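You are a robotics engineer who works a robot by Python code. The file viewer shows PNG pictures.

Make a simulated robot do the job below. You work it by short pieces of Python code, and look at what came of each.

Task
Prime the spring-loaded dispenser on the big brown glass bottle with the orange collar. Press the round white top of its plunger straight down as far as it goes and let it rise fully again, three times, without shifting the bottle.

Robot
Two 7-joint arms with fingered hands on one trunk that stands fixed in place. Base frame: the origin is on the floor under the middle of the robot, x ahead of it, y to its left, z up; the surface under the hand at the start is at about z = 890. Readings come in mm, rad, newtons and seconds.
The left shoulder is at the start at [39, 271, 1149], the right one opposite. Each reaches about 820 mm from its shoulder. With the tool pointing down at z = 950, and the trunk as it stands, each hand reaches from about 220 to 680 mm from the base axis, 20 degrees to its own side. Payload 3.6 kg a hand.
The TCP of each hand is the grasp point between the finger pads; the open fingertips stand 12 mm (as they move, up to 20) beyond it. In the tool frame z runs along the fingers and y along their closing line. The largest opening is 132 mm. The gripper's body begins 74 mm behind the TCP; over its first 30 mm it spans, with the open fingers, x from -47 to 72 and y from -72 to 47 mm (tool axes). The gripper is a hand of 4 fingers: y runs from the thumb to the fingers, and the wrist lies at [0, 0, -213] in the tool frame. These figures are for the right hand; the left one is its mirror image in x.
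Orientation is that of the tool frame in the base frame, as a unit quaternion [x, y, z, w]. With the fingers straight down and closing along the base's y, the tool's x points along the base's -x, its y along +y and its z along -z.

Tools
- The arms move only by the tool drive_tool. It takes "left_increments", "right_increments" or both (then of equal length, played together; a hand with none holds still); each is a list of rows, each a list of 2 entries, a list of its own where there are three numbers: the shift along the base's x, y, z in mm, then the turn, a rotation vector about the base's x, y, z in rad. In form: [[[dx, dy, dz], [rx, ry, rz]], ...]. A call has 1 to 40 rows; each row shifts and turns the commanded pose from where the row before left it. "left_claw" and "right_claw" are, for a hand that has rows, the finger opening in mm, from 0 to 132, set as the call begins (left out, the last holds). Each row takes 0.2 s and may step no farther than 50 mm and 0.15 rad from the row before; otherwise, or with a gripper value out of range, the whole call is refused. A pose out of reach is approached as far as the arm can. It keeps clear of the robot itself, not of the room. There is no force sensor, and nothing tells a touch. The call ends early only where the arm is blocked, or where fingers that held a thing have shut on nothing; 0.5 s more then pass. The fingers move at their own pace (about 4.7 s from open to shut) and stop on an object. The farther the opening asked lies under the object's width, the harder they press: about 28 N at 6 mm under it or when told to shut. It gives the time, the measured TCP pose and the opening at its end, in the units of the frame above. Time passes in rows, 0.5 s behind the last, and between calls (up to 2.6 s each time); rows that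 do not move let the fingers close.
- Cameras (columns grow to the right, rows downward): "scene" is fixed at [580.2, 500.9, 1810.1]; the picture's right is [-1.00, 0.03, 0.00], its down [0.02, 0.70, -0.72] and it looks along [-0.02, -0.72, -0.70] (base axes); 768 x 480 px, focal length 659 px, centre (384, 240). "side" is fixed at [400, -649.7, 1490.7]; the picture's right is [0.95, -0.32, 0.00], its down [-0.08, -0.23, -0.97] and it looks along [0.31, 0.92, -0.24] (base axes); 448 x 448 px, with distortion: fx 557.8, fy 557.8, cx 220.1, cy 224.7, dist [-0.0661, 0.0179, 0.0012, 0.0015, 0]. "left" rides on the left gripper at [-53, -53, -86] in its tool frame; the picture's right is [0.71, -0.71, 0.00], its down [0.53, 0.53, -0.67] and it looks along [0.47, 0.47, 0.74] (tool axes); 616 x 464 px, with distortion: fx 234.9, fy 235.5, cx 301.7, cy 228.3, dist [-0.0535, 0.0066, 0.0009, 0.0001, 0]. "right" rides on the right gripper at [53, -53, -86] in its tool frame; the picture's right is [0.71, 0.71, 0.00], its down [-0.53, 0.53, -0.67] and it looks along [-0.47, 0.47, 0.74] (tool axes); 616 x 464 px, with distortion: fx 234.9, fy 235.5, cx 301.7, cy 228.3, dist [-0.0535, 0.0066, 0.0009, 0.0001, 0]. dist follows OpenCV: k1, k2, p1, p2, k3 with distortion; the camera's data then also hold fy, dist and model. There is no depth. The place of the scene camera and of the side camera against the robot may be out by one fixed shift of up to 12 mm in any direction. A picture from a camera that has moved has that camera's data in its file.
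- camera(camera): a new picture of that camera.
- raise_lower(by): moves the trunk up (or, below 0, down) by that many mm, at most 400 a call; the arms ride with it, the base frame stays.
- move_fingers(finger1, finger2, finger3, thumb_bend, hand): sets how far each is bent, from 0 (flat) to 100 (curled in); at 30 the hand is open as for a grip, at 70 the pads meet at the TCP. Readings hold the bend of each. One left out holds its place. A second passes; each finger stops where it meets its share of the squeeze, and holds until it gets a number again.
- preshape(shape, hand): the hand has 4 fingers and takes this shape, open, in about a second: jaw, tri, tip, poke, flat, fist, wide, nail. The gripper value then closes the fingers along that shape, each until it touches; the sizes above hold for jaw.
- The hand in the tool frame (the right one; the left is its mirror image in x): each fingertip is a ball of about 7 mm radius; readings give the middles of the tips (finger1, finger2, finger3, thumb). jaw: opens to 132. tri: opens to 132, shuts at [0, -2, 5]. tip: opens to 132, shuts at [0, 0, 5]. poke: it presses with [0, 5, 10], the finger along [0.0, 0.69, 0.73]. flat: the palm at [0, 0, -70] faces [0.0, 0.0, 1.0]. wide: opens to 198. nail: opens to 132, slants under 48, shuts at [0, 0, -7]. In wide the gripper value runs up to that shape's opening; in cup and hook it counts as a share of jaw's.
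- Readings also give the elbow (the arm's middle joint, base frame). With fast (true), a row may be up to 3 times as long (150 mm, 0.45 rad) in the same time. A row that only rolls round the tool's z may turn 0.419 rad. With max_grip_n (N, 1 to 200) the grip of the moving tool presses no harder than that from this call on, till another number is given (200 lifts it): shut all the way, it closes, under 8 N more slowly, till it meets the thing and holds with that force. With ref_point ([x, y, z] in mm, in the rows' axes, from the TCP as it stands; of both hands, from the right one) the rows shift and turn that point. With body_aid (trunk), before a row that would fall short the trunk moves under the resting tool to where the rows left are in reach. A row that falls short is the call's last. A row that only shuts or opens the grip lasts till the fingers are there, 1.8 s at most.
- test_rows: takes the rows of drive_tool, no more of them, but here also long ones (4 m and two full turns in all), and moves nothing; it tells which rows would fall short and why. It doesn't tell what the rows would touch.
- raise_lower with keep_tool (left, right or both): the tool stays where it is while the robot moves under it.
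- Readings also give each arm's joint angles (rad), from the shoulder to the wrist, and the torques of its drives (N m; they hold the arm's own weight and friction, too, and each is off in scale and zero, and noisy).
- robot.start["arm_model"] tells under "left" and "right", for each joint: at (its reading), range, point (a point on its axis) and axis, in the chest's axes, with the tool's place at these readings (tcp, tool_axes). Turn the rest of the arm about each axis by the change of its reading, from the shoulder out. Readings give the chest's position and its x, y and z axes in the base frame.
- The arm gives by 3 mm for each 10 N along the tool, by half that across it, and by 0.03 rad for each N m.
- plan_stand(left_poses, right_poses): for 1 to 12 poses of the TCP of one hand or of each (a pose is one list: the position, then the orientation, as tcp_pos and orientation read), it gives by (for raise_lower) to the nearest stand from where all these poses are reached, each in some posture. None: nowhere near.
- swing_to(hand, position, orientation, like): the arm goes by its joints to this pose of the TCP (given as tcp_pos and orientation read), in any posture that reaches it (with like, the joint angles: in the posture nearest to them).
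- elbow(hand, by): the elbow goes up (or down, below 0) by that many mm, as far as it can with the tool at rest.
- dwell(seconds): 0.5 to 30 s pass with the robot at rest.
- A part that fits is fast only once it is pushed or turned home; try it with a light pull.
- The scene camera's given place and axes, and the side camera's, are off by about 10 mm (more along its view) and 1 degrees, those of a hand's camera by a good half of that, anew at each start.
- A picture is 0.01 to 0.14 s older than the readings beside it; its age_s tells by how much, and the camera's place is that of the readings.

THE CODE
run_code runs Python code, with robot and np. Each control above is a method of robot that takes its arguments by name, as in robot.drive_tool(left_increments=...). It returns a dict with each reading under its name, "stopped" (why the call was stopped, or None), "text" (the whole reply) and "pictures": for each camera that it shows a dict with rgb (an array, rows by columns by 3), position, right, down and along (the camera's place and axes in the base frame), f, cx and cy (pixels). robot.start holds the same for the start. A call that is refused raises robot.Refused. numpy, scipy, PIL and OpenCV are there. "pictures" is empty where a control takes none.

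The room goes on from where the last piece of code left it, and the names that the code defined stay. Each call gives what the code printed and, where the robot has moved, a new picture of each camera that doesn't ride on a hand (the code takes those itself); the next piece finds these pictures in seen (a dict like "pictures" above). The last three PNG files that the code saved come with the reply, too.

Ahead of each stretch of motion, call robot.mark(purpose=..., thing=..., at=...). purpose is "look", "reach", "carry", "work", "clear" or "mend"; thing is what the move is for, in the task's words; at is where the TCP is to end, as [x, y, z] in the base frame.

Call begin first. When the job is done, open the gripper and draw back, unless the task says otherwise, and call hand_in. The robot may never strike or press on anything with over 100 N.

Request:
begin()

```text
The code runs in /workdir/runs/start0.
clock: 0.0
left_tcp_pos: [437.0, 207.8, 1349.1]
left_orientation: [-0.001, 1.0, 0.0, 0.001]
left_width: 131.8
left_shape: jaw
left_bend: [30.0, 30.0, 30.0, 30.0]
left_fingertips: [[-73.9, 0.0, 5.0], [-0.5, 73.4, 5.5], [72.7, 0.1, 5.1], [0.2, -73.6, 4.9]]
left_joint angles: [2.677, 0.705, -2.316, 0.789, -0.436, 2.012, -1.168]
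left_joint torques: [10.03, 1.23, 1.79, -3.37, 0.03, 0.06, 0.01]
left_elbow: [202.1, 293.7, 1414.9]
right_tcp_pos: [424.0, -214.3, 1349.7]
right_orientation: [0.0, 1.0, 0.0, 0.0]
right_width: 131.8
right_shape: jaw
right_bend: [30.0, 30.0, 30.0, 30.0]
right_fingertips: [[72.0, -0.4, 5.1], [-0.5, 72.7, 5.2], [-71.9, 0.3, 4.8], [0.1, -72.7, 4.7]]
right_joint angles: [2.679, 0.785, -2.187, 0.885, -0.524, 2.012, 2.054]
right_joint torques: [9.61, 0.45, 2.17, -2.16, -0.01, 0.03, 0.08]
right_elbow: [196.2, -313.9, 1417.5]
trunk travel left (down, up): [-389.0, 286.0]
chest position: [9.8, -1.0, 1111.2]
chest axes: [[0.9991, -0.0001, -0.0433], [0.0001, 1.0, 0.0], [0.0433, 0.0, 0.9991]]
at 0 s; pictures: scene, side
```

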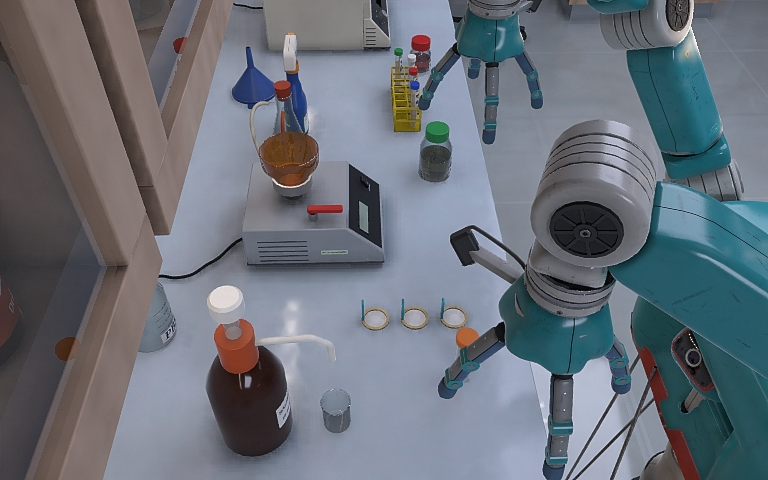

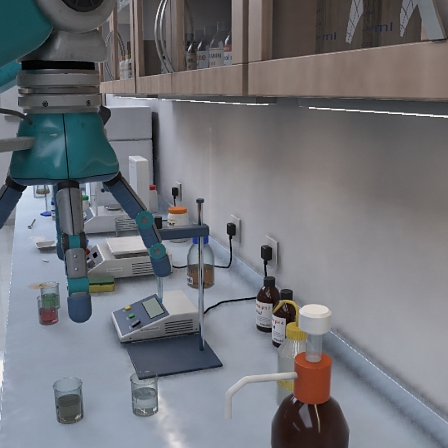

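```python
import cv2, json
from PIL import Image
print(robot.start.keys())
for k,v in robot.start.items():
    if k not in('pictures','text'): print(k,v)
P=robot.start['pictures']
for k,v in P.items(): print(k,{a:b for a,b in v.items() if a!='rgb'})
def save(name,rgb,box=None,s=1):
    im=Image.fromarray(np.asarray(rgb).astype(np.uint8))
    if box: im=im.crop(box)
    im=im.resize((int(im.width*s),int(im.height*s)),Image.BICUBIC); im.save(name)
L=robot.camera(camera='left');R=robot.camera(camera='right')
print(L.keys()); print({a:b for a,b in L['pictures']['left'].items() if a!='rgb'})
save('a.png',P['scene']['rgb'],(180,260,380,480),5)
save('l.png',L['pictures']['left']['rgb'],None,2)
save('r.png',R['pictures']['right']['rgb'],None,2)
```

```text
dict_keys(['stopped', 'text', 'clock', 'left_tcp_pos', 'left_orientation', 'left_width', 'left_shape', 'left_bend', 'left_fingertips', 'left_joint angles', 'left_joint torques', 'left_elbow', 'right_tcp_pos', 'right_orientation', 'right_width', 'right_shape', 'right_bend', 'right_fingertips', 'right_joint angles', 'right_joint torques', 'right_elbow', 'trunk travel left (down, up)', 'chest position', 'chest axes', 'pictures', 'arm_model'])
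stopped None
clock 0.0
left_tcp_pos [437.0, 207.8, 1349.1]
left_orientation [-0.001, 1.0, 0.0, 0.001]
left_width 131.8
left_shape jaw
left_bend [30.0, 30.0, 30.0, 30.0]
left_fingertips [[-73.9, 0.0, 5.0], [-0.5, 73.4, 5.5], [72.7, 0.1, 5.1], [0.2, -73.6, 4.9]]
left_joint angles [2.677, 0.705, -2.316, 0.789, -0.436, 2.012, -1.168]
left_joint torques [10.03, 1.23, 1.79, -3.37, 0.03, 0.06, 0.01]
left_elbow [202.1, 293.7, 1414.9]
right_tcp_pos [424.0, -214.3, 1349.7]
right_orientation [0.0, 1.0, 0.0, 0.0]
right_width 131.8
right_shape jaw
right_bend [30.0, 30.0, 30.0, 30.0]
right_fingertips [[72.0, -0.4, 5.1], [-0.5, 72.7, 5.2], [-71.9, 0.3, 4.8], [0.1, -72.7, 4.7]]
right_joint angles [2.679, 0.785, -2.187, 0.885, -0.524, 2.012, 2.054]
right_joint torques [9.61, 0.45, 2.17, -2.16, -0.01, 0.03, 0.08]
right_elbow [196.2, -313.9, 1417.5]
trunk travel left (down, up) [-389.0, 286.0]
chest position [9.8, -1.0, 1111.2]
chest axes [[0.9991, -0.0001, -0.0433], [0.0001, 1.0, 0.0], [0.0433, 0.0, 0.9991]]
arm_model {'left': {'at': [2.67716, 0.70494, -2.31605, 0.78819, -0.43563, 2.01184, -1.1678], 'range': [[-1.15192, 2.96706], [-0.40143, 2.56563], [-2.56563, 2.56563], [0.03491, 2.51327], [-2.86234, 2.86234], [-2.00713, 2.00713], [-3.00197, 3.00197]], 'point': [[19.0, 214.6, 1.5], [28.0, 271.4, 37.9], [66.5, 283.9, 122.3], [177.7, 294.6, 312.2], [245.9, 277.7, 378.6], [404.9, 208.4, 469.6], [407.3, 208.4, 414.6]], 'axis': [[0.0002, -0.9553, -0.2955], [-0.8944, -0.1324, 0.4272], [-0.4109, -0.1335, -0.9018], [0.5377, 0.7634, -0.358], [-0.8118, 0.354, -0.4645], [0.3914, 0.9201, 0.0172], [-0.0454, 0.0007, 0.999]], 'slides': [False, False, False, False, False, False, False], 'tcp': [414.5, 208.3, 256.9], 'tool_axes': [[-0.999, -0.0005, -0.0454], [-0.0005, 1.0, -0.0007], [0.0454, -0.0007, -0.999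]]}, 'right': {'at': [2.67943, 0.78487, -2.1876, 0.88523, -0.52447, 2.01167, 2.05425], 'range': [[-1.15192, 2.96706], [-0.40143, 2.56563], [-2.56563, 2.56563], [0.03491, 2.51327], [-2.86234, 2.86234], [-2.00713, 2.00713], [-3.00197, 3.00197]], 'point': [[19.0, -214.6, 1.5], [28.0, -271.4, 37.9], [64.8, -291.1, 121.6], [170.9, -316.4, 313.1], [239.1, -295.8, 378.4], [392.1, -213.8, 469.0], [394.6, -213.7, 414.0]], 'axis': [[-0.0002, -0.9553, 0.2955], [0.8954, -0.1318, -0.4253], [0.3938, -0.2112, 0.8946], [-0.6102, 0.6678, 0.4263], [0.7814, 0.4188, 0.4625], [-0.463, 0.8861, -0.0202], [0.0449, 0.0006, -0.999]], 'slides': [False, False, False, False, False, False, False], 'tcp': [401.7, -213.6, 256.3], 'tool_axes': [[-0.999, 0.0016, -0.0449], [0.0016, 1.0, 0.0007], [0.0449, 0.0006, -0.999]]}}
scene {'position': array([ 580.2,  500.9, 1810.1]), 'right': array([-0.9994,  0.0347,  0.    ]), 'down': array([ 0.0242,  0.6972, -0.7165]), 'along': array([-0.0249, -0.716 , -0.6976]), 'f': 659.4, 'cx': 384.0, 'cy': 240.0, 'age_s': 0.103}
right {'position': array([ 370.8, -267.5, 1436.2]), 'right': array([-7.054e-01,  7.088e-01, -4.000e-04]), 'down': array([0.5267, 0.5245, 0.6689]), 'along': array([ 0.4743,  0.4717, -0.7434]), 'f': 234.9, 'cx': 301.7, 'cy': 228.3, 'fy': 235.5, 'dist': array([-0.0535,  0.0066,  0.0009,  0.0001,  0.    ]), 'model': 'radial', 'age_s': 0.099}
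left {'position': array([ 487.6,  154.3, 1434.4]), 'right': array([-7.072e-01, -7.070e-01,  5.000e-04]), 'down': array([-0.5266,  0.5272,  0.6668]), 'along': array([-0.4717,  0.4713, -0.7451]), 'f': 234.9, 'cx': 301.7, 'cy': 228.3, 'fy': 235.5, 'dist': array([-0.0535,  0.0066,  0.0009,  0.0001,  0.    ]), 'model': 'radial', 'age_s': 0.106}
side {'position': array([ 400. , -649.7, 1490.7]), 'right': array([ 0.947 , -0.3212,  0.    ]), 'down': array([-0.0771, -0.2274, -0.9707]), 'along': array([ 0.3118,  0.9193, -0.2401]), 'f': 557.8, 'cx': 220.1, 'cy': 224.7, 'fy': 557.8, 'dist': array([-0.0661,  0.0179,  0.0012,  0.0015,  0.    ]), 'model': 'radial', 'age_s': 0.114}
dict_keys(['stopped', 'text', 'taken', 'pictures'])
{'position': array([ 487.6,  154.3, 1434.4]), 'right': array([-7.072e-01, -7.070e-01,  5.000e-04]), 'down': array([-0.5266,  0.5272,  0.6668]), 'along': array([-0.4717,  0.4713, -0.7451]), 'f': 234.9, 'cx': 301.7, 'cy': 228.3, 'fy': 235.5, 'dist': array([-0.0535,  0.0066,  0.0009,  0.0001,  0.    ]), 'model': 'radial', 'age_s': 0.106}
at 0 s; pictures: a.png, l.png, r.png
```

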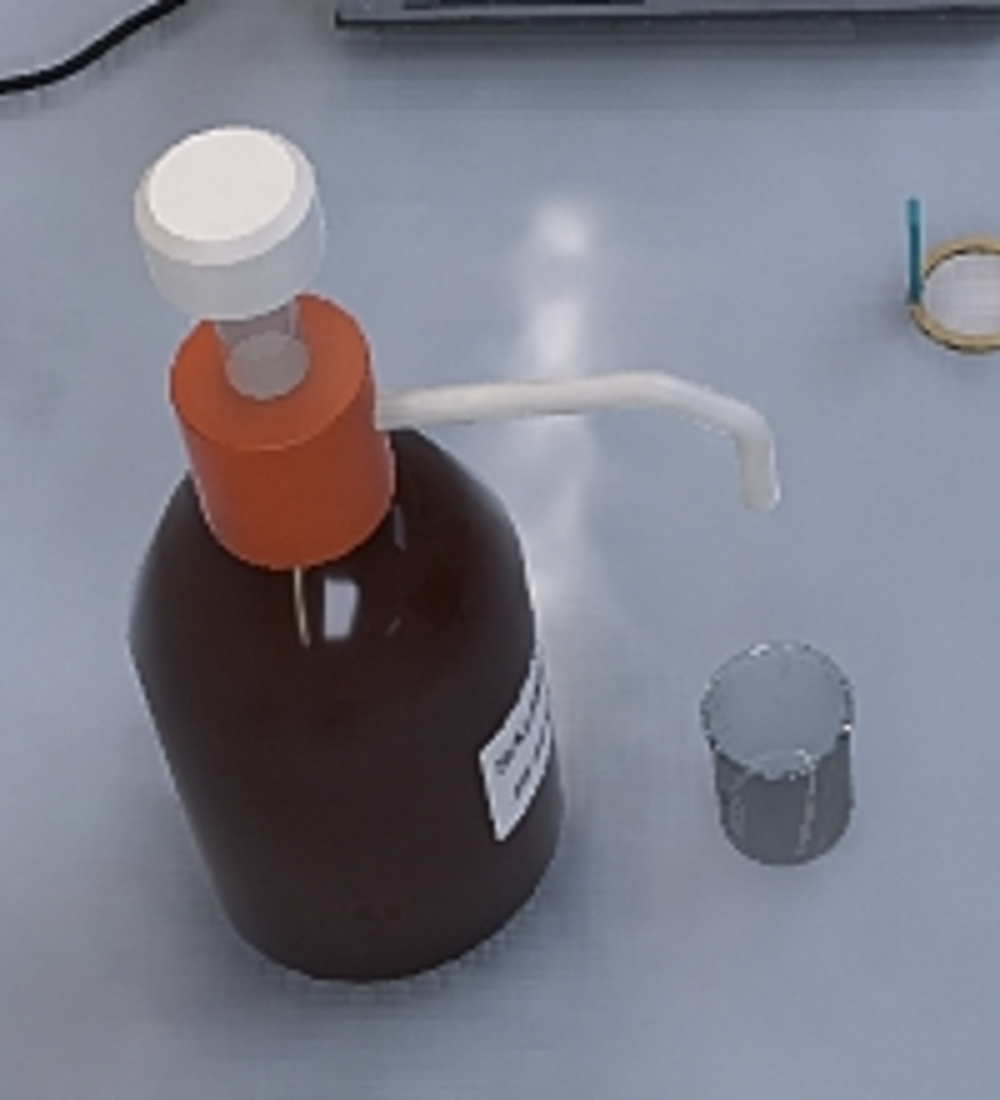

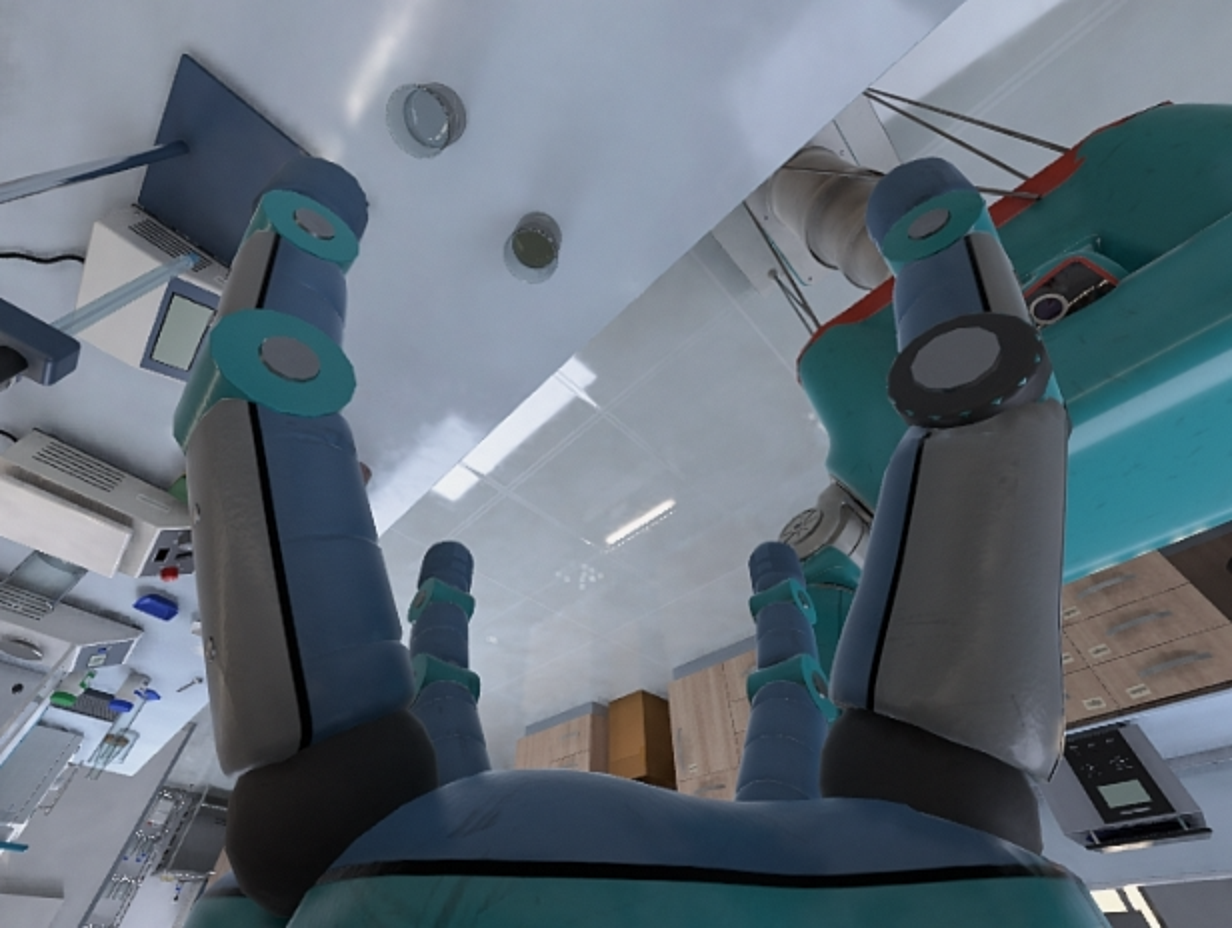

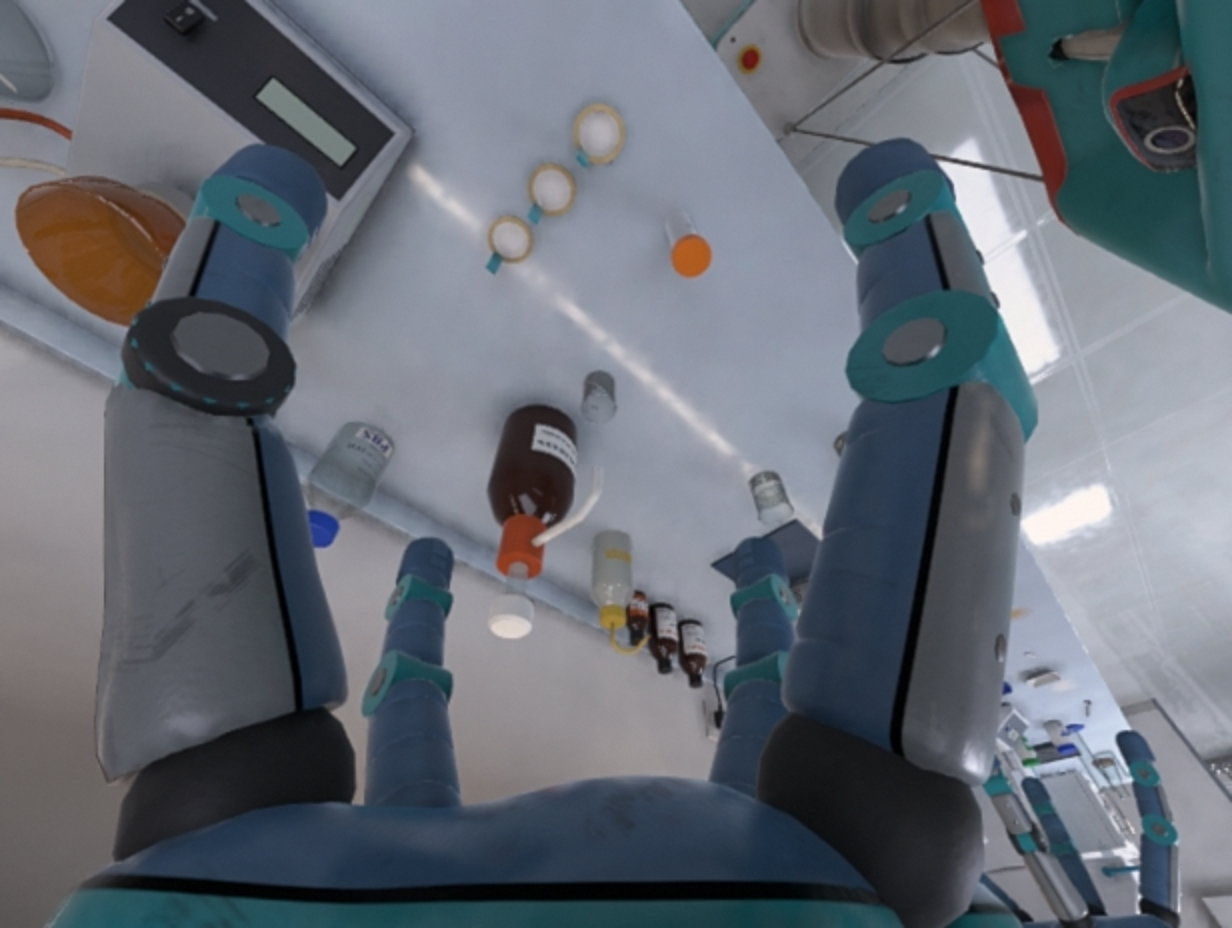

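```python
save('a.png',P['side']['rgb'],(210,288,370,448),6)
save('r.png',R['pictures']['right']['rgb'],(220,180,330,330),7)
save('s.png',P['side']['rgb'],None,2.5)
```

```text
at 0 s; pictures: a.png, r.png, s.png
```

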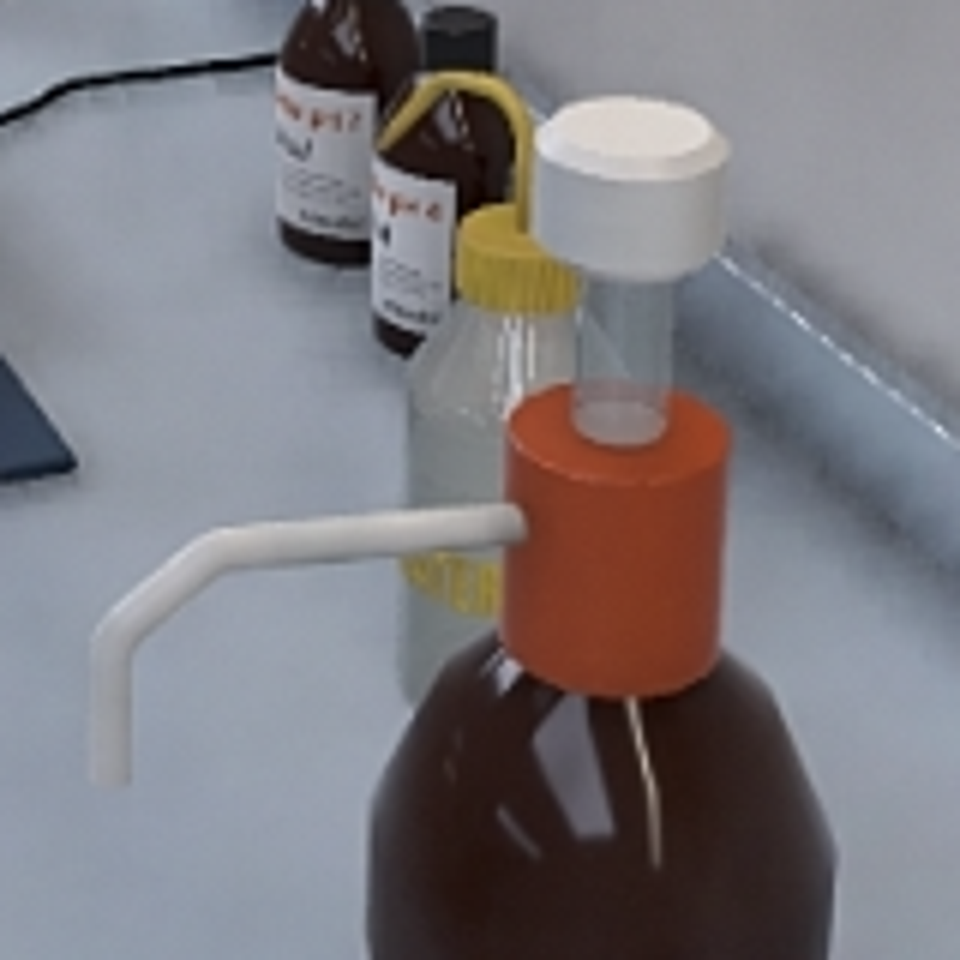

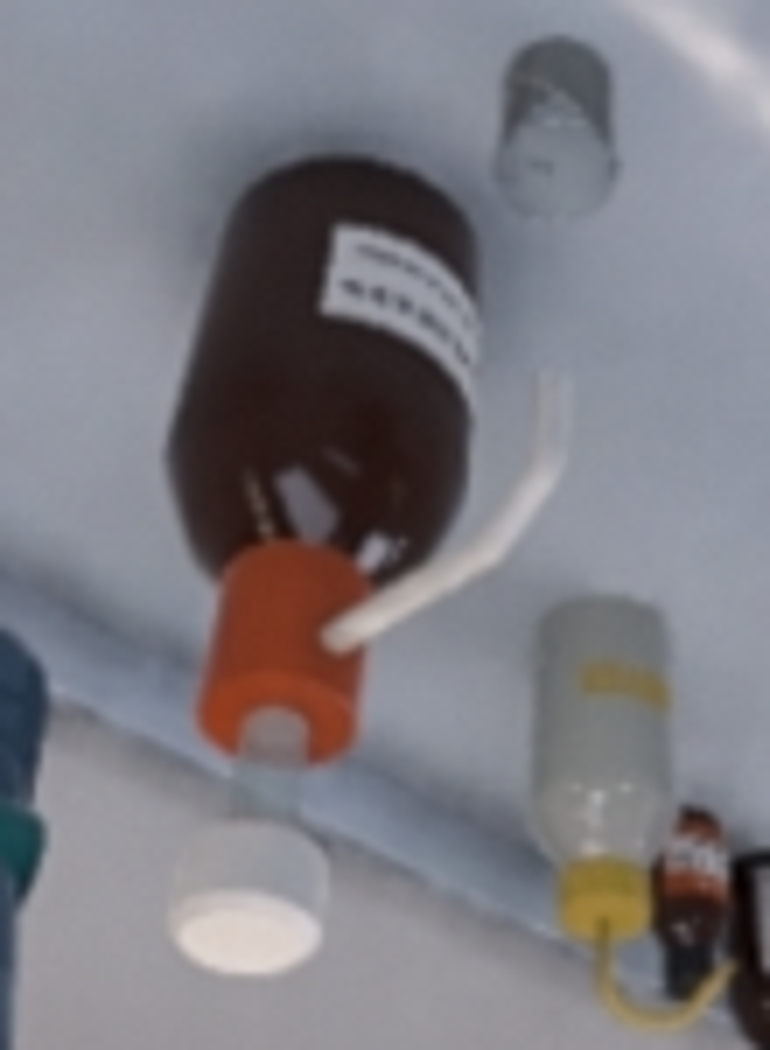

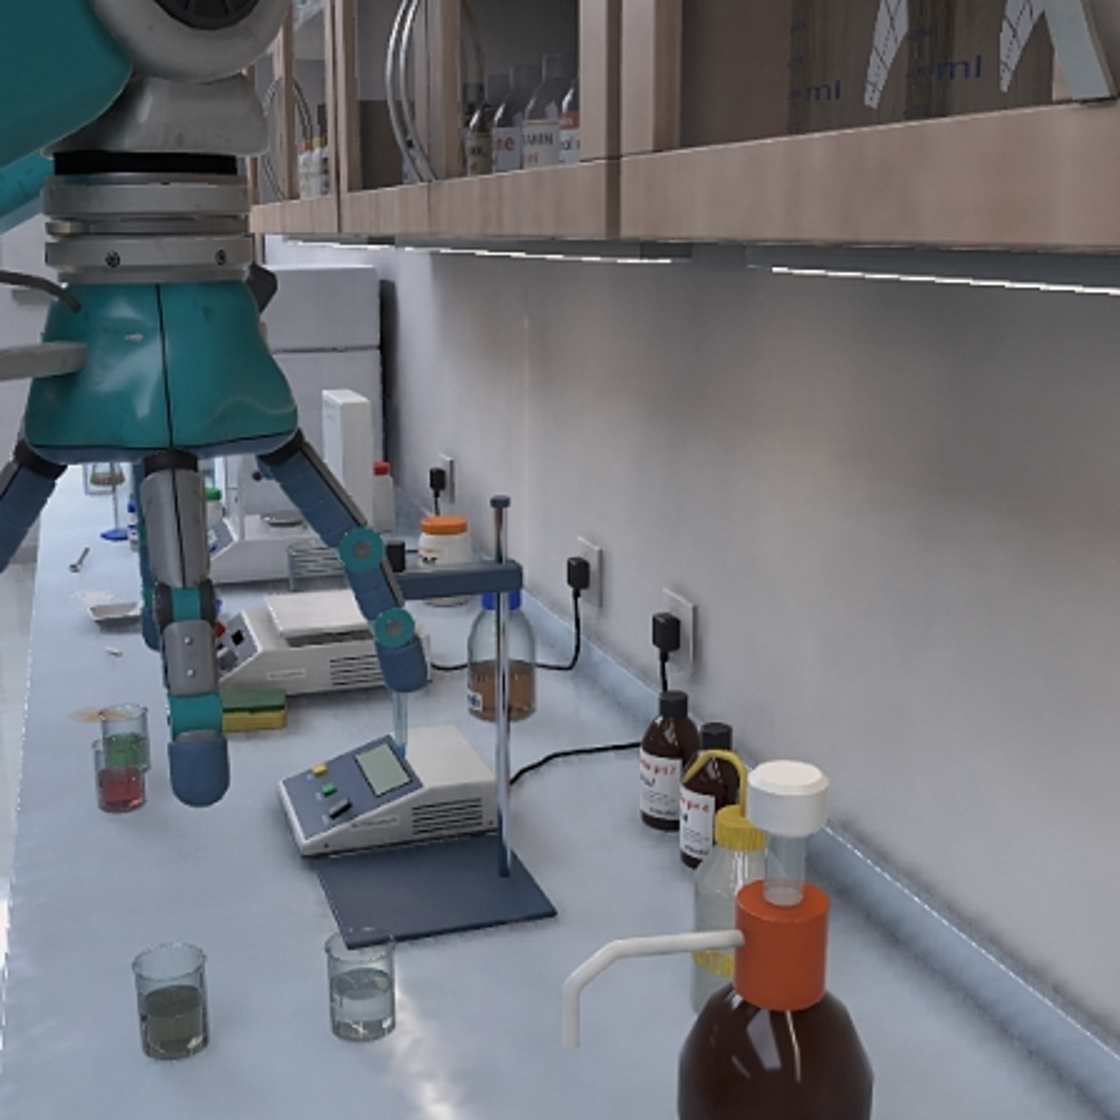

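```python
def K(c): return np.array([[c['f'],0,c['cx']],[0,c.get('fy',c['f']),c['cy']],[0,0,1.]])
def Rm(c): return np.array([c['right'],c['down'],c['along']],float)
def ray(c,uv):
    p=cv2.undistortPoints(np.array([[uv]],float),K(c),np.array(c.get('dist',np.zeros(5)),float))[0,0]
    d=Rm(c).T@np.array([p[0],p[1],1]); return np.array(c['position'],float),d/np.linalg.norm(d)
def proj(c,X):
    X=np.atleast_2d(np.array(X,float)); q=(X-c['position'])@Rm(c).T
    return cv2.projectPoints(q,np.zeros(3),np.zeros(3),K(c),np.array(c.get('dist',np.zeros(5)),float))[0][:,0]
def tri(obs):
    A=np.zeros((3,3));b=np.zeros(3);rs=[ray(c,uv) for c,uv in obs]
    for o,d in rs:
        M=np.eye(3)-np.outer(d,d);A+=M;b+=M@o
    X=np.linalg.solve(A,b)
    return X.round(1),[round(float(np.linalg.norm(np.cross(X-o,d))),1) for o,d in rs]
def onz(c,uv,z):
    o,d=ray(c,uv);return o+d*(z-o[2])/d[2]
sc,sd,rc=P['scene'],P['side'],R['pictures']['right']
S=lambda x,y:(180+x/5-.5,260+y/5-.5)
D=lambda x,y:(210+x/6-.5,288+y/6-.5)
Rr=lambda x,y:(220+x/7-.5,180+y/7-.5)
pts={'top':(S(223,183),D(633,124),Rr(248,935)),'collartop':(S(268,366),D(620,424),Rr(277,727)),'spout':(S(764,505),D(110,780),Rr(553,372))}
for k,(a,b,c) in pts.items():
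    print(k,tri([(sc,a),(sd,b),(rc,c)]),tri([(sc,a),(sd,b)]),tri([(sc,a),(rc,c)]),tri([(sd,b),(rc,c)]))
print('beaker top',tri([(sc,S(778,708)),(rc,Rr(557,168))]))
print('beaker bot',tri([(sc,S(785,810)),(rc,Rr(558,75))]))
for a,b in [((375,319),(510/2,238/2)),((415,318),(551/2,189/2)),((454,317),(599/2,133/2))]:
    print(tri([(sc,a),(rc,b)]))
# fingers for cam calibration
from scipy.spatial.transform import Rotation as Ro
for h in('left','right'):
    T=np.array(robot.start[h+'_tcp_pos'])+Ro.from_quat(robot.start[h+'_orientation']).apply(robot.start[h+'_fingertips'])
    print(h,T.round(1),proj(sc,T).round(1),proj(sd,T).round(1))
# cabinet lower front edge
def plane(c,a,b):
    o,d1=ray(c,a);_,d2=ray(c,b);n=np.cross(d1,d2);return n/np.linalg.norm(n),o
n1,o1=plane(sd,(620/2.5,235/2.5),(1115/2.5,250/2.5))
n2,o2=plane(sc,(160,262),(103,478))
for y in(-200,-100,0,100):
    A=np.array([[n1[0],n1[2]],[n2[0],n2[2]]]);b=np.array([n1@o1-n1[1]*y,n2@o2-n2[1]*y]);print(y,np.linalg.solve(A,b))
save('s.png',sc['rgb'],None,2)
```

```text
top (array([ 750.1,  -26.1, 1203.1]), [6.3, 3.9, 2.6]) (array([ 750.8,  -27.6, 1203.5]), [5.0, 5.0]) (array([ 751.9,  -26. , 1204.2]), [4.4, 4.4]) (array([ 747.8,  -24.6, 1201.3]), [0.9, 0.9])
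collartop (array([ 750.6,  -27. , 1130.6]), [6.5, 5.2, 2.5]) (array([ 751.1,  -29. , 1130.1]), [5.7, 5.7]) (array([ 752.5,  -26.6, 1132.8]), [4.1, 4.1]) (array([ 748.7,  -24.8, 1128.2]), [2.3, 2.3])
spout (array([ 625.6,  -28.5, 1062.9]), [7.3, 4.4, 3.3]) (array([ 626.8,  -30.3, 1062.9]), [5.8, 5.8]) (array([ 627.7,  -28.3, 1064.1]), [5.2, 5.2]) (array([ 623.5,  -25.4, 1059.9]), [1.2, 1.2])
beaker top (array([627.8, -29.8, 959.5]), [6.8, 6.8])
beaker bot (array([627.9, -30.7, 900.3]), [7.6, 7.6])
(array([ 564.1, -228.8,  901.6]), [7.3, 7.3])
(array([ 494.4, -228.4,  903.5]), [6.4, 6.4])
(array([ 425.2, -228. ,  904.7]), [6.8, 6.8])
left [[ 510.9  207.9 1344.2]
 [ 437.4  281.2 1343.6]
 [ 364.3  207.8 1343.9]
 [ 437.   134.2 1344.2]] [[456.6 397.2]
 [567.2 480.8]
 [634.8 391.8]
 [529.5 323.3]] [[109.8 185. ]
 [ 58.4 180.7]
 [ 10.2 191. ]
 [ 63.6 196.7]]
right [[ 352.  -214.7 1344.6]
 [ 424.5 -141.6 1344.5]
 [ 495.9 -214.  1344.9]
 [ 423.9 -287.  1345. ]] [[543.  106.3]
 [495.5 141.2]
 [430.7 108.5]
 [479.2  77.6]] [[-22.2 285.9]
 [ 67.9 251.4]
 [161.3 266.7]
 [ 81.7 309. ]]
-200 [ 730.83621705 1481.34932234]
-100 [ 729.0861988  1481.17694471]
0 [ 727.33618056 1481.00456707]
100 [ 725.58616232 1480.83218944]
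at 0 s; pictures: s.png
```

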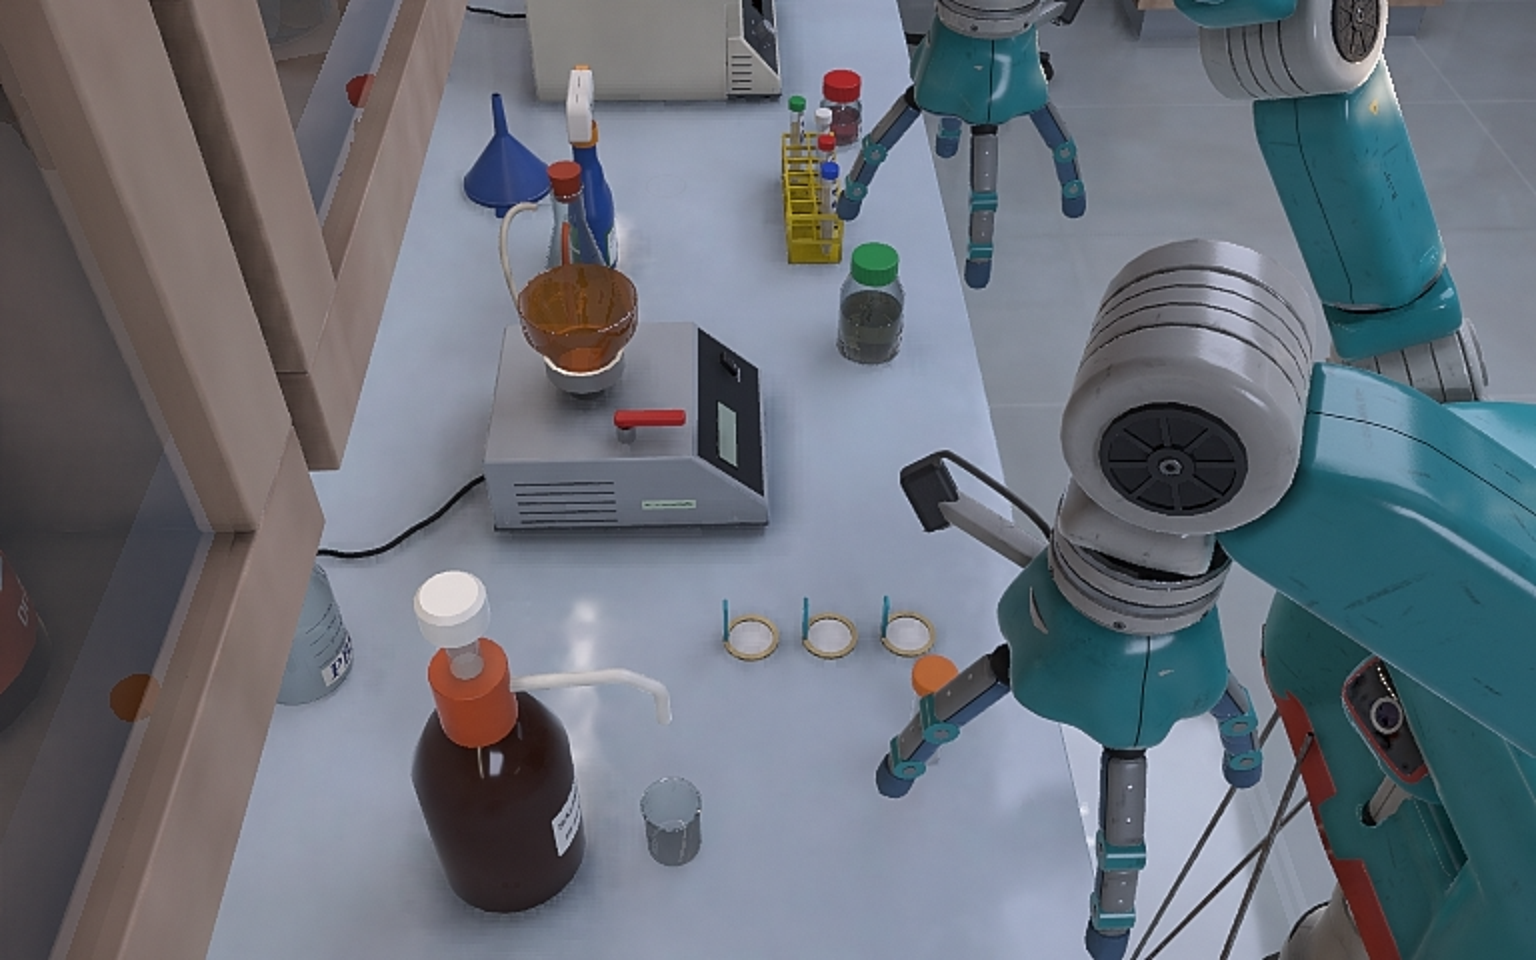

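```python
def ori(th,ps,roll=0):
    th,ps=np.radians([th,ps])
    z=np.array([np.cos(th)*np.cos(ps),np.cos(th)*np.sin(ps),-np.sin(th)])
    y=np.array([-np.sin(th)*np.cos(ps),-np.sin(th)*np.sin(ps),-np.cos(th)])
    return Ro.from_matrix(np.c_[np.cross(y,z),y,z])*Ro.from_rotvec([0,0,np.radians(roll)])
for th in (15,25,30,35,40,45,55,70,90):
    q=list(ori(th,20).as_quat())
    r=robot.plan_stand(right_poses=[[740,-28,z]+q for z in(1245,1210,1160)])
    print(th,r['text'])
R0=Ro.from_quat(robot.start['right_orientation']);p0=np.array(robot.start['right_tcp_pos'])
for th in (20,25,30,35,40,45):
    rv=(ori(th,20)*R0.inv()).as_rotvec()
    r=robot.test_rows(right_increments=[[list(np.array([740,-28,1245])-p0),list(rv)],[[0,0,-85],[0,0,0]]])
    print(th,r['text'])
save('a.png',sc['rgb'],(400,40,560,160),7)
save('r.png',sc['rgb'],(420,340,650,480),5)
save('s.png',sd['rgb'],(0,180,200,340),6)
```

```text
15 by: 100.0
25 by: 100.0
30 by: None
35 by: None
40 by: None
45 by: None
55 by: None
70 by: None
90 by: None
20 every row is in reach
right fingertips at the last pose, as now bent (base frame): [[767.0, -93.0, 1159.0], [719.0, -34.0, 1091.0], [718.0, 42.0, 1159.0], [766.0, -17.0, 1228.0]]
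25 every row is in reach
right fingertips at the last pose, as now bent (base frame): [[767.0, -93.0, 1158.0], [714.0, -36.0, 1093.0], [718.0, 42.0, 1159.0], [772.0, -15.0, 1225.0]]
30 every row is in reach
right fingertips at the last pose, as now bent (base frame): [[767.0, -93.0, 1158.0], [708.0, -38.0, 1096.0], [718.0, 42.0, 1158.0], [777.0, -13.0, 1221.0]]
35 right hand would fall short: row 1 (row 1: the arm is stretched; short by 4.0 mm and 0.017 rad; another posture of the arm reaches the last pose; with body_aid the robot looks for a place from which the rows are in reach)
right fingertips at the last pose, as now bent (base frame): [[767.0, -94.0, 1158.0], [703.0, -40.0, 1099.0], [717.0, 42.0, 1158.0], [782.0, -12.0, 1218.0]]
40 right hand would fall short: row 1, 2 (row 1: the arm is stretched; short by 40.0 mm and 0.209 rad; another posture of the arm reaches the last pose; with body_aid the robot looks for a place from which the rows are in reach)
right fingertips at the last pose, as now bent (base frame): [[767.0, -94.0, 1157.0], [698.0, -42.0, 1102.0], [717.0, 42.0, 1158.0], [786.0, -10.0, 1213.0]]
45 right hand would fall short: row 1, 2 (row 1: the arm is stretched; short by 92.0 mm and 0.489 rad; the last pose is in reach with the trunk moved by 50.0 mm; with body_aid the robot looks for a place from which the rows are in reach)
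right fingertips at the last pose, as now bent (base frame): [[766.0, -94.0, 1157.0], [694.0, -43.0, 1106.0], [717.0, 42.0, 1157.0], [790.0, -9.0, 1209.0]]
at 0 s; pictures: scene, side, a.png, r.png, s.png
```

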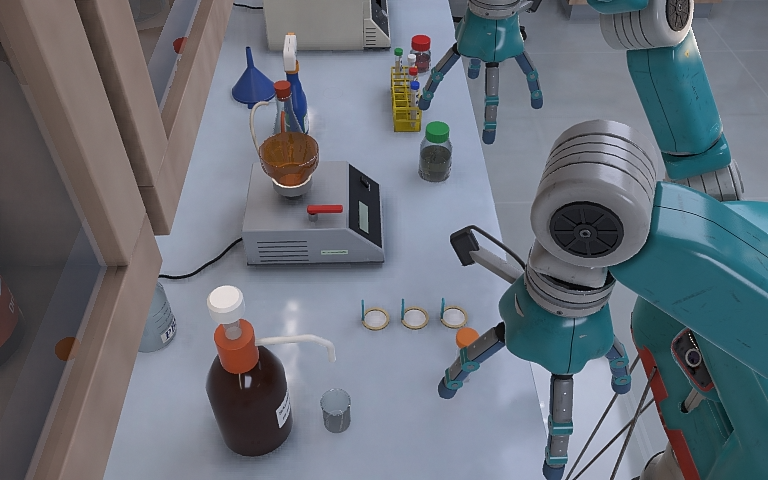

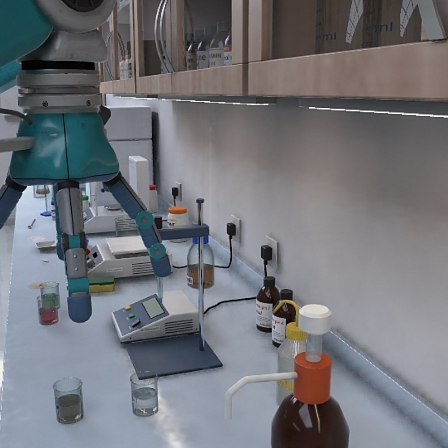

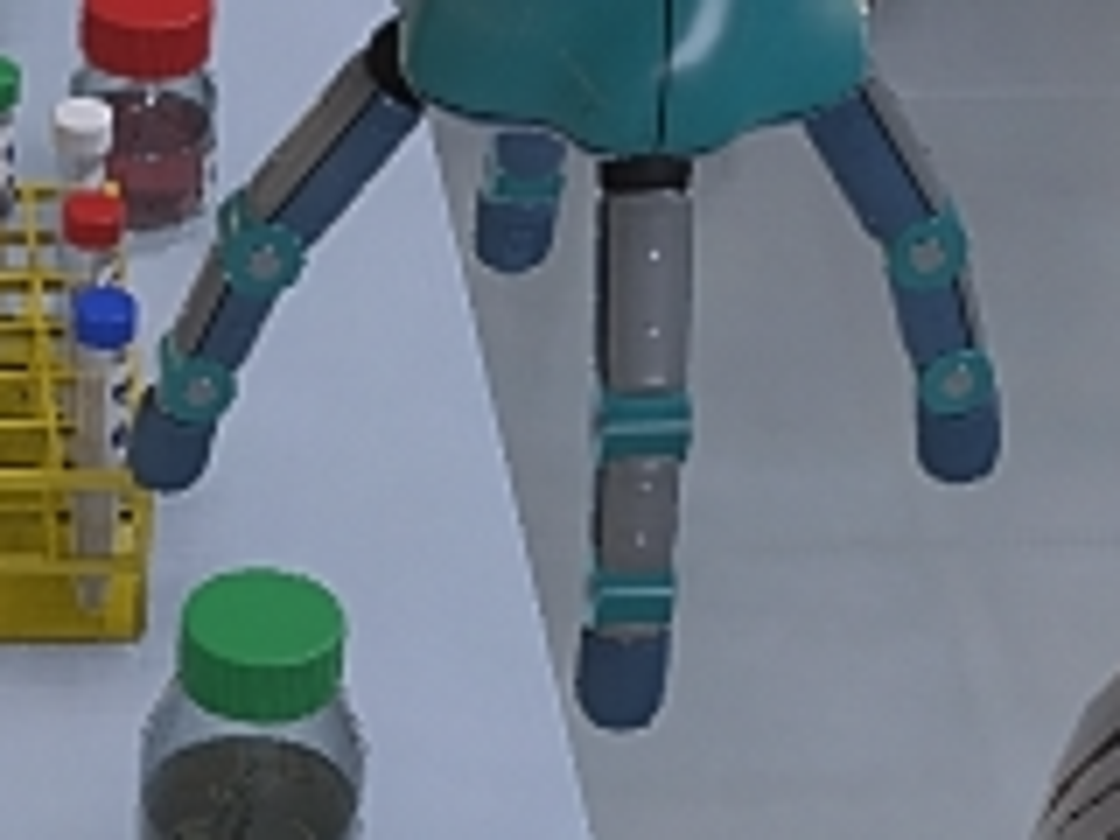

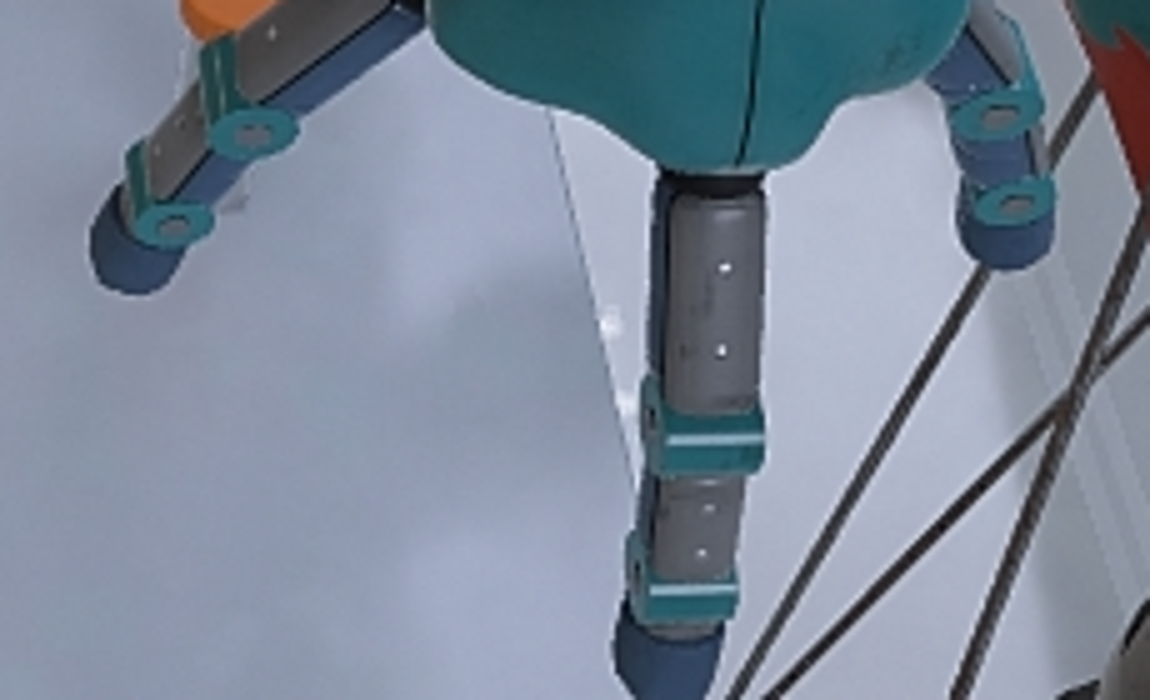

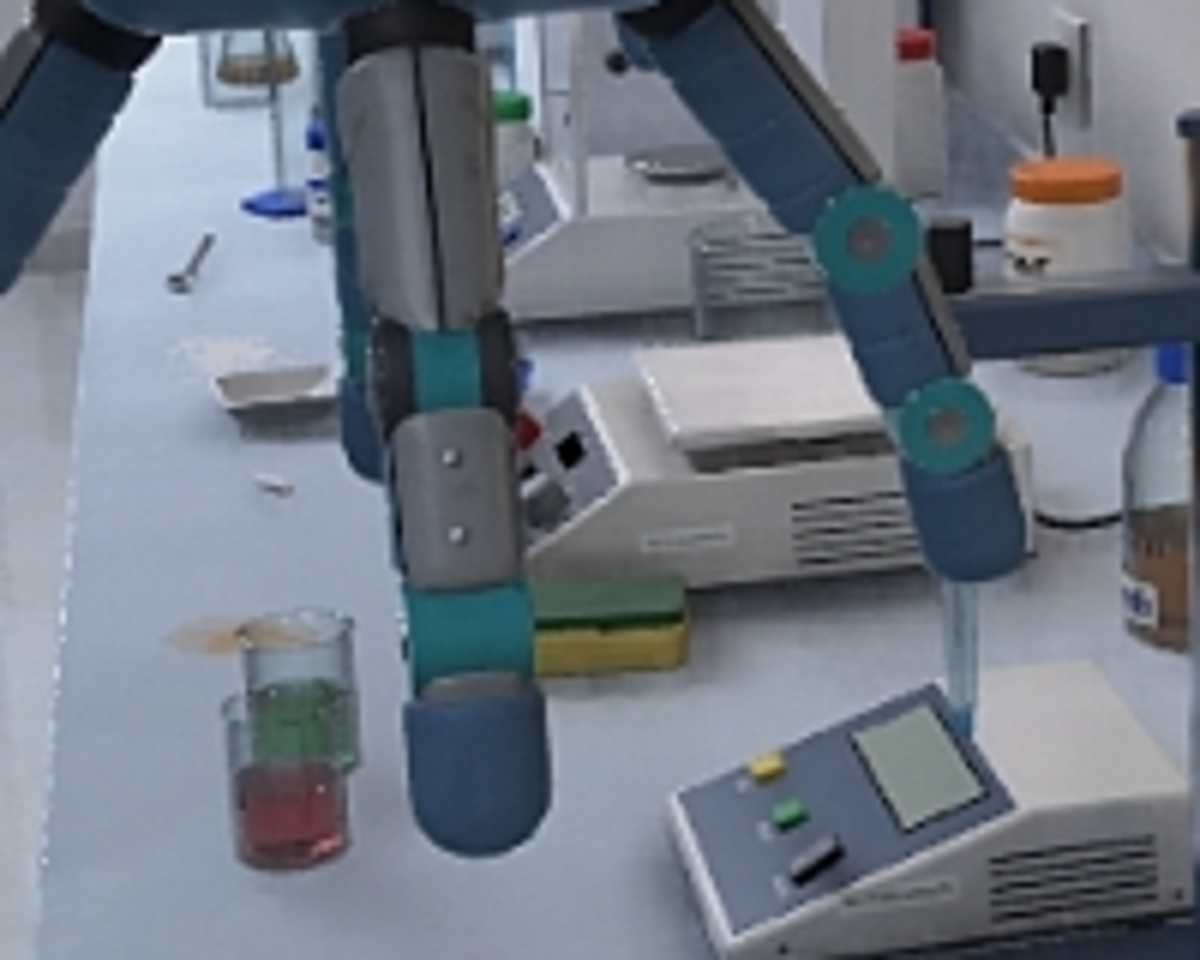

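```python
from scipy.optimize import least_squares
def tips(r,h): return np.array(r[h+'_tcp_pos'])+Ro.from_quat(r[h+'_orientation']).apply(r[h+'_fingertips'])
TR,TL=tips(robot.start,'right'),tips(robot.start,'left')
A_=lambda x,y:(400+x/7-.5,40+y/7-.5);B_=lambda x,y:(420+x/5-.5,340+y/5-.5);C_=lambda x,y:(x/6-.5,180+y/6-.5)
H=lambda x,y:(x/2-.5,y/2-.5)
known=[('sc',TR[0],A_(959,447)),('sc',TR[1],A_(619,692)),('sc',TR[2],A_(168,456)),('sc',TR[3],A_(513,238)),
 ('sc',TL[0],B_(135,253)),('sc',TL[2],B_(1006,228)),('sd',TR[2],C_(970,528)),('sd',TR[3],C_(481,792)),
 ('rc',TR[1],H(759,558)),('rc',TR[2],H(428,559)),('rc',TR[0],H(888,185)),('rc',TR[3],H(272,190))]
free={k:[('sc',a),('sd',b),('rc',c)] for k,(a,b,c) in pts.items()}
free['bt']=[('sc',S(778,708)),('rc',Rr(557,168))]
for i,(a,b) in enumerate([(H(751,637),H(510,238)),(H(830,635),H(551,189)),(H(908,633),H(599,133))]): free['r%d'%i]=[('sc',a),('rc',b)]
cams={'sc':sc,'sd':sd,'rc':rc}
def adj(c,p):
    c=dict(c);M=Rm(c);c['position']=c['position']+M.T@p[:3]
    M=Ro.from_rotvec(p[3:]).as_matrix()@M;c['right'],c['down'],c['along']=M;return c
def ba(cams,known,free):
    gi=lambda k:0 if k=='sc' else 1 if k=='sd' else 2
    sig=np.array([6,6,10,.012,.012,.012]*2+[3,3,4,.007,.007,.007])
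    X0=np.concatenate([tri([(cams[k],uv) for k,uv in o])[0] for o in free.values()])
    def f(x):
        cs={k:adj(c,x[6*gi(k):6*gi(k)+6]) for k,c in cams.items()}
        r=[x[:18]/sig]
        for k,X,uv in known:
            s=np.hypot(.5,1.0*cs[k]['f']/np.linalg.norm(X-cs[k]['position']));r.append((proj(cs[k],X)[0]-uv)/s)
        for i,o in enumerate(free.values()):
            for k,uv in o:r.append((proj(cs[k],x[18+3*i:21+3*i])[0]-uv)/.6)
        return np.concatenate(r)
    s=least_squares(f,np.r_[np.zeros(18),X0],x_scale=np.r_[sig,np.ones(len(X0))*5])
    cov=np.linalg.inv(s.jac.T@s.jac);x=s.x
    print('cost',s.cost,x[:18].round(3))
    for i,k in enumerate(free):print(k,x[18+3*i:21+3*i].round(1),np.sqrt(np.diag(cov))[18+3*i:21+3*i].round(1))
    return {k:adj(c,x[6*gi(k):6*gi(k)+6]) for k,c in cams.items()},{k:x[18+3*i:21+3*i] for i,k in enumerate(free)},x[:18]
cs,X,xp=ba(cams,known,free)
top=X['top']
def circ(c,r,n=60): a=np.linspace(0,2*np.pi,n);return np.array(c)+np.c_[r*np.cos(a),r*np.sin(a),0*a]
def overlay(name,c,rgb,box,s,curves):
    im=np.array(Image.fromarray(rgb.astype(np.uint8)).crop(box).resize((int((box[2]-box[0])*s),int((box[3]-box[1])*s)),Image.BICUBIC))
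    for cv in curves:
        for u in proj(c,cv): cv2.circle(im,(int((u[0]+.5-box[0])*s),int((u[1]+.5-box[1])*s)),1,(0,255,0),-1)
    Image.fromarray(im).save(name)
cur=[circ(top,17),circ(top-[0,0,4],21),circ(top-[0,0,28],21),circ(X['collartop'],25.5)]
overlay('a.png',cs['sd'],sd['rgb'],(210,288,370,448),6,cur)
overlay('r.png',cs['sc'],sc['rgb'],(180,260,380,480),5,cur)
for uv in [D(520,523),D(225,548)]:
    o,d=ray(cs['sd'],uv);print(o+d*(top[1]-o[1])/d[1])
```

```text
cost 9.123595160384326 [ 3.038e+00  7.520e-01 -6.312e+00  7.000e-03 -7.000e-03  8.000e-03
 -5.700e-02  1.269e+00  7.711e+00 -4.000e-03  1.000e-03 -0.000e+00
  3.912e+00  1.450e+00  8.797e+00  2.000e-03  1.000e-03 -2.000e-03]
top [ 746.4  -21.  1201.7] [1.6 1.6 1.8]
collartop [ 746.7  -21.3 1129.1] [1.8 1.6 2.1]
spout [ 622.3  -21.9 1062.3] [1.7 1.7 2.1]
bt [622.3 -22.4 958.2] [2.1 2.1 3.1]
r0 [ 557.9 -220.6  903.3] [2.2 2.4 3.8]
r1 [ 489.3 -220.1  905. ] [2.1 2.3 3.8]
r2 [ 420.7 -219.6  906.1] [2.  2.2 3.8]
[ 722.07089075  -20.95336425 1107.66701611]
[ 649.62544923  -20.95336425 1114.46621354]
at 0 s; pictures: a.png, r.png
```

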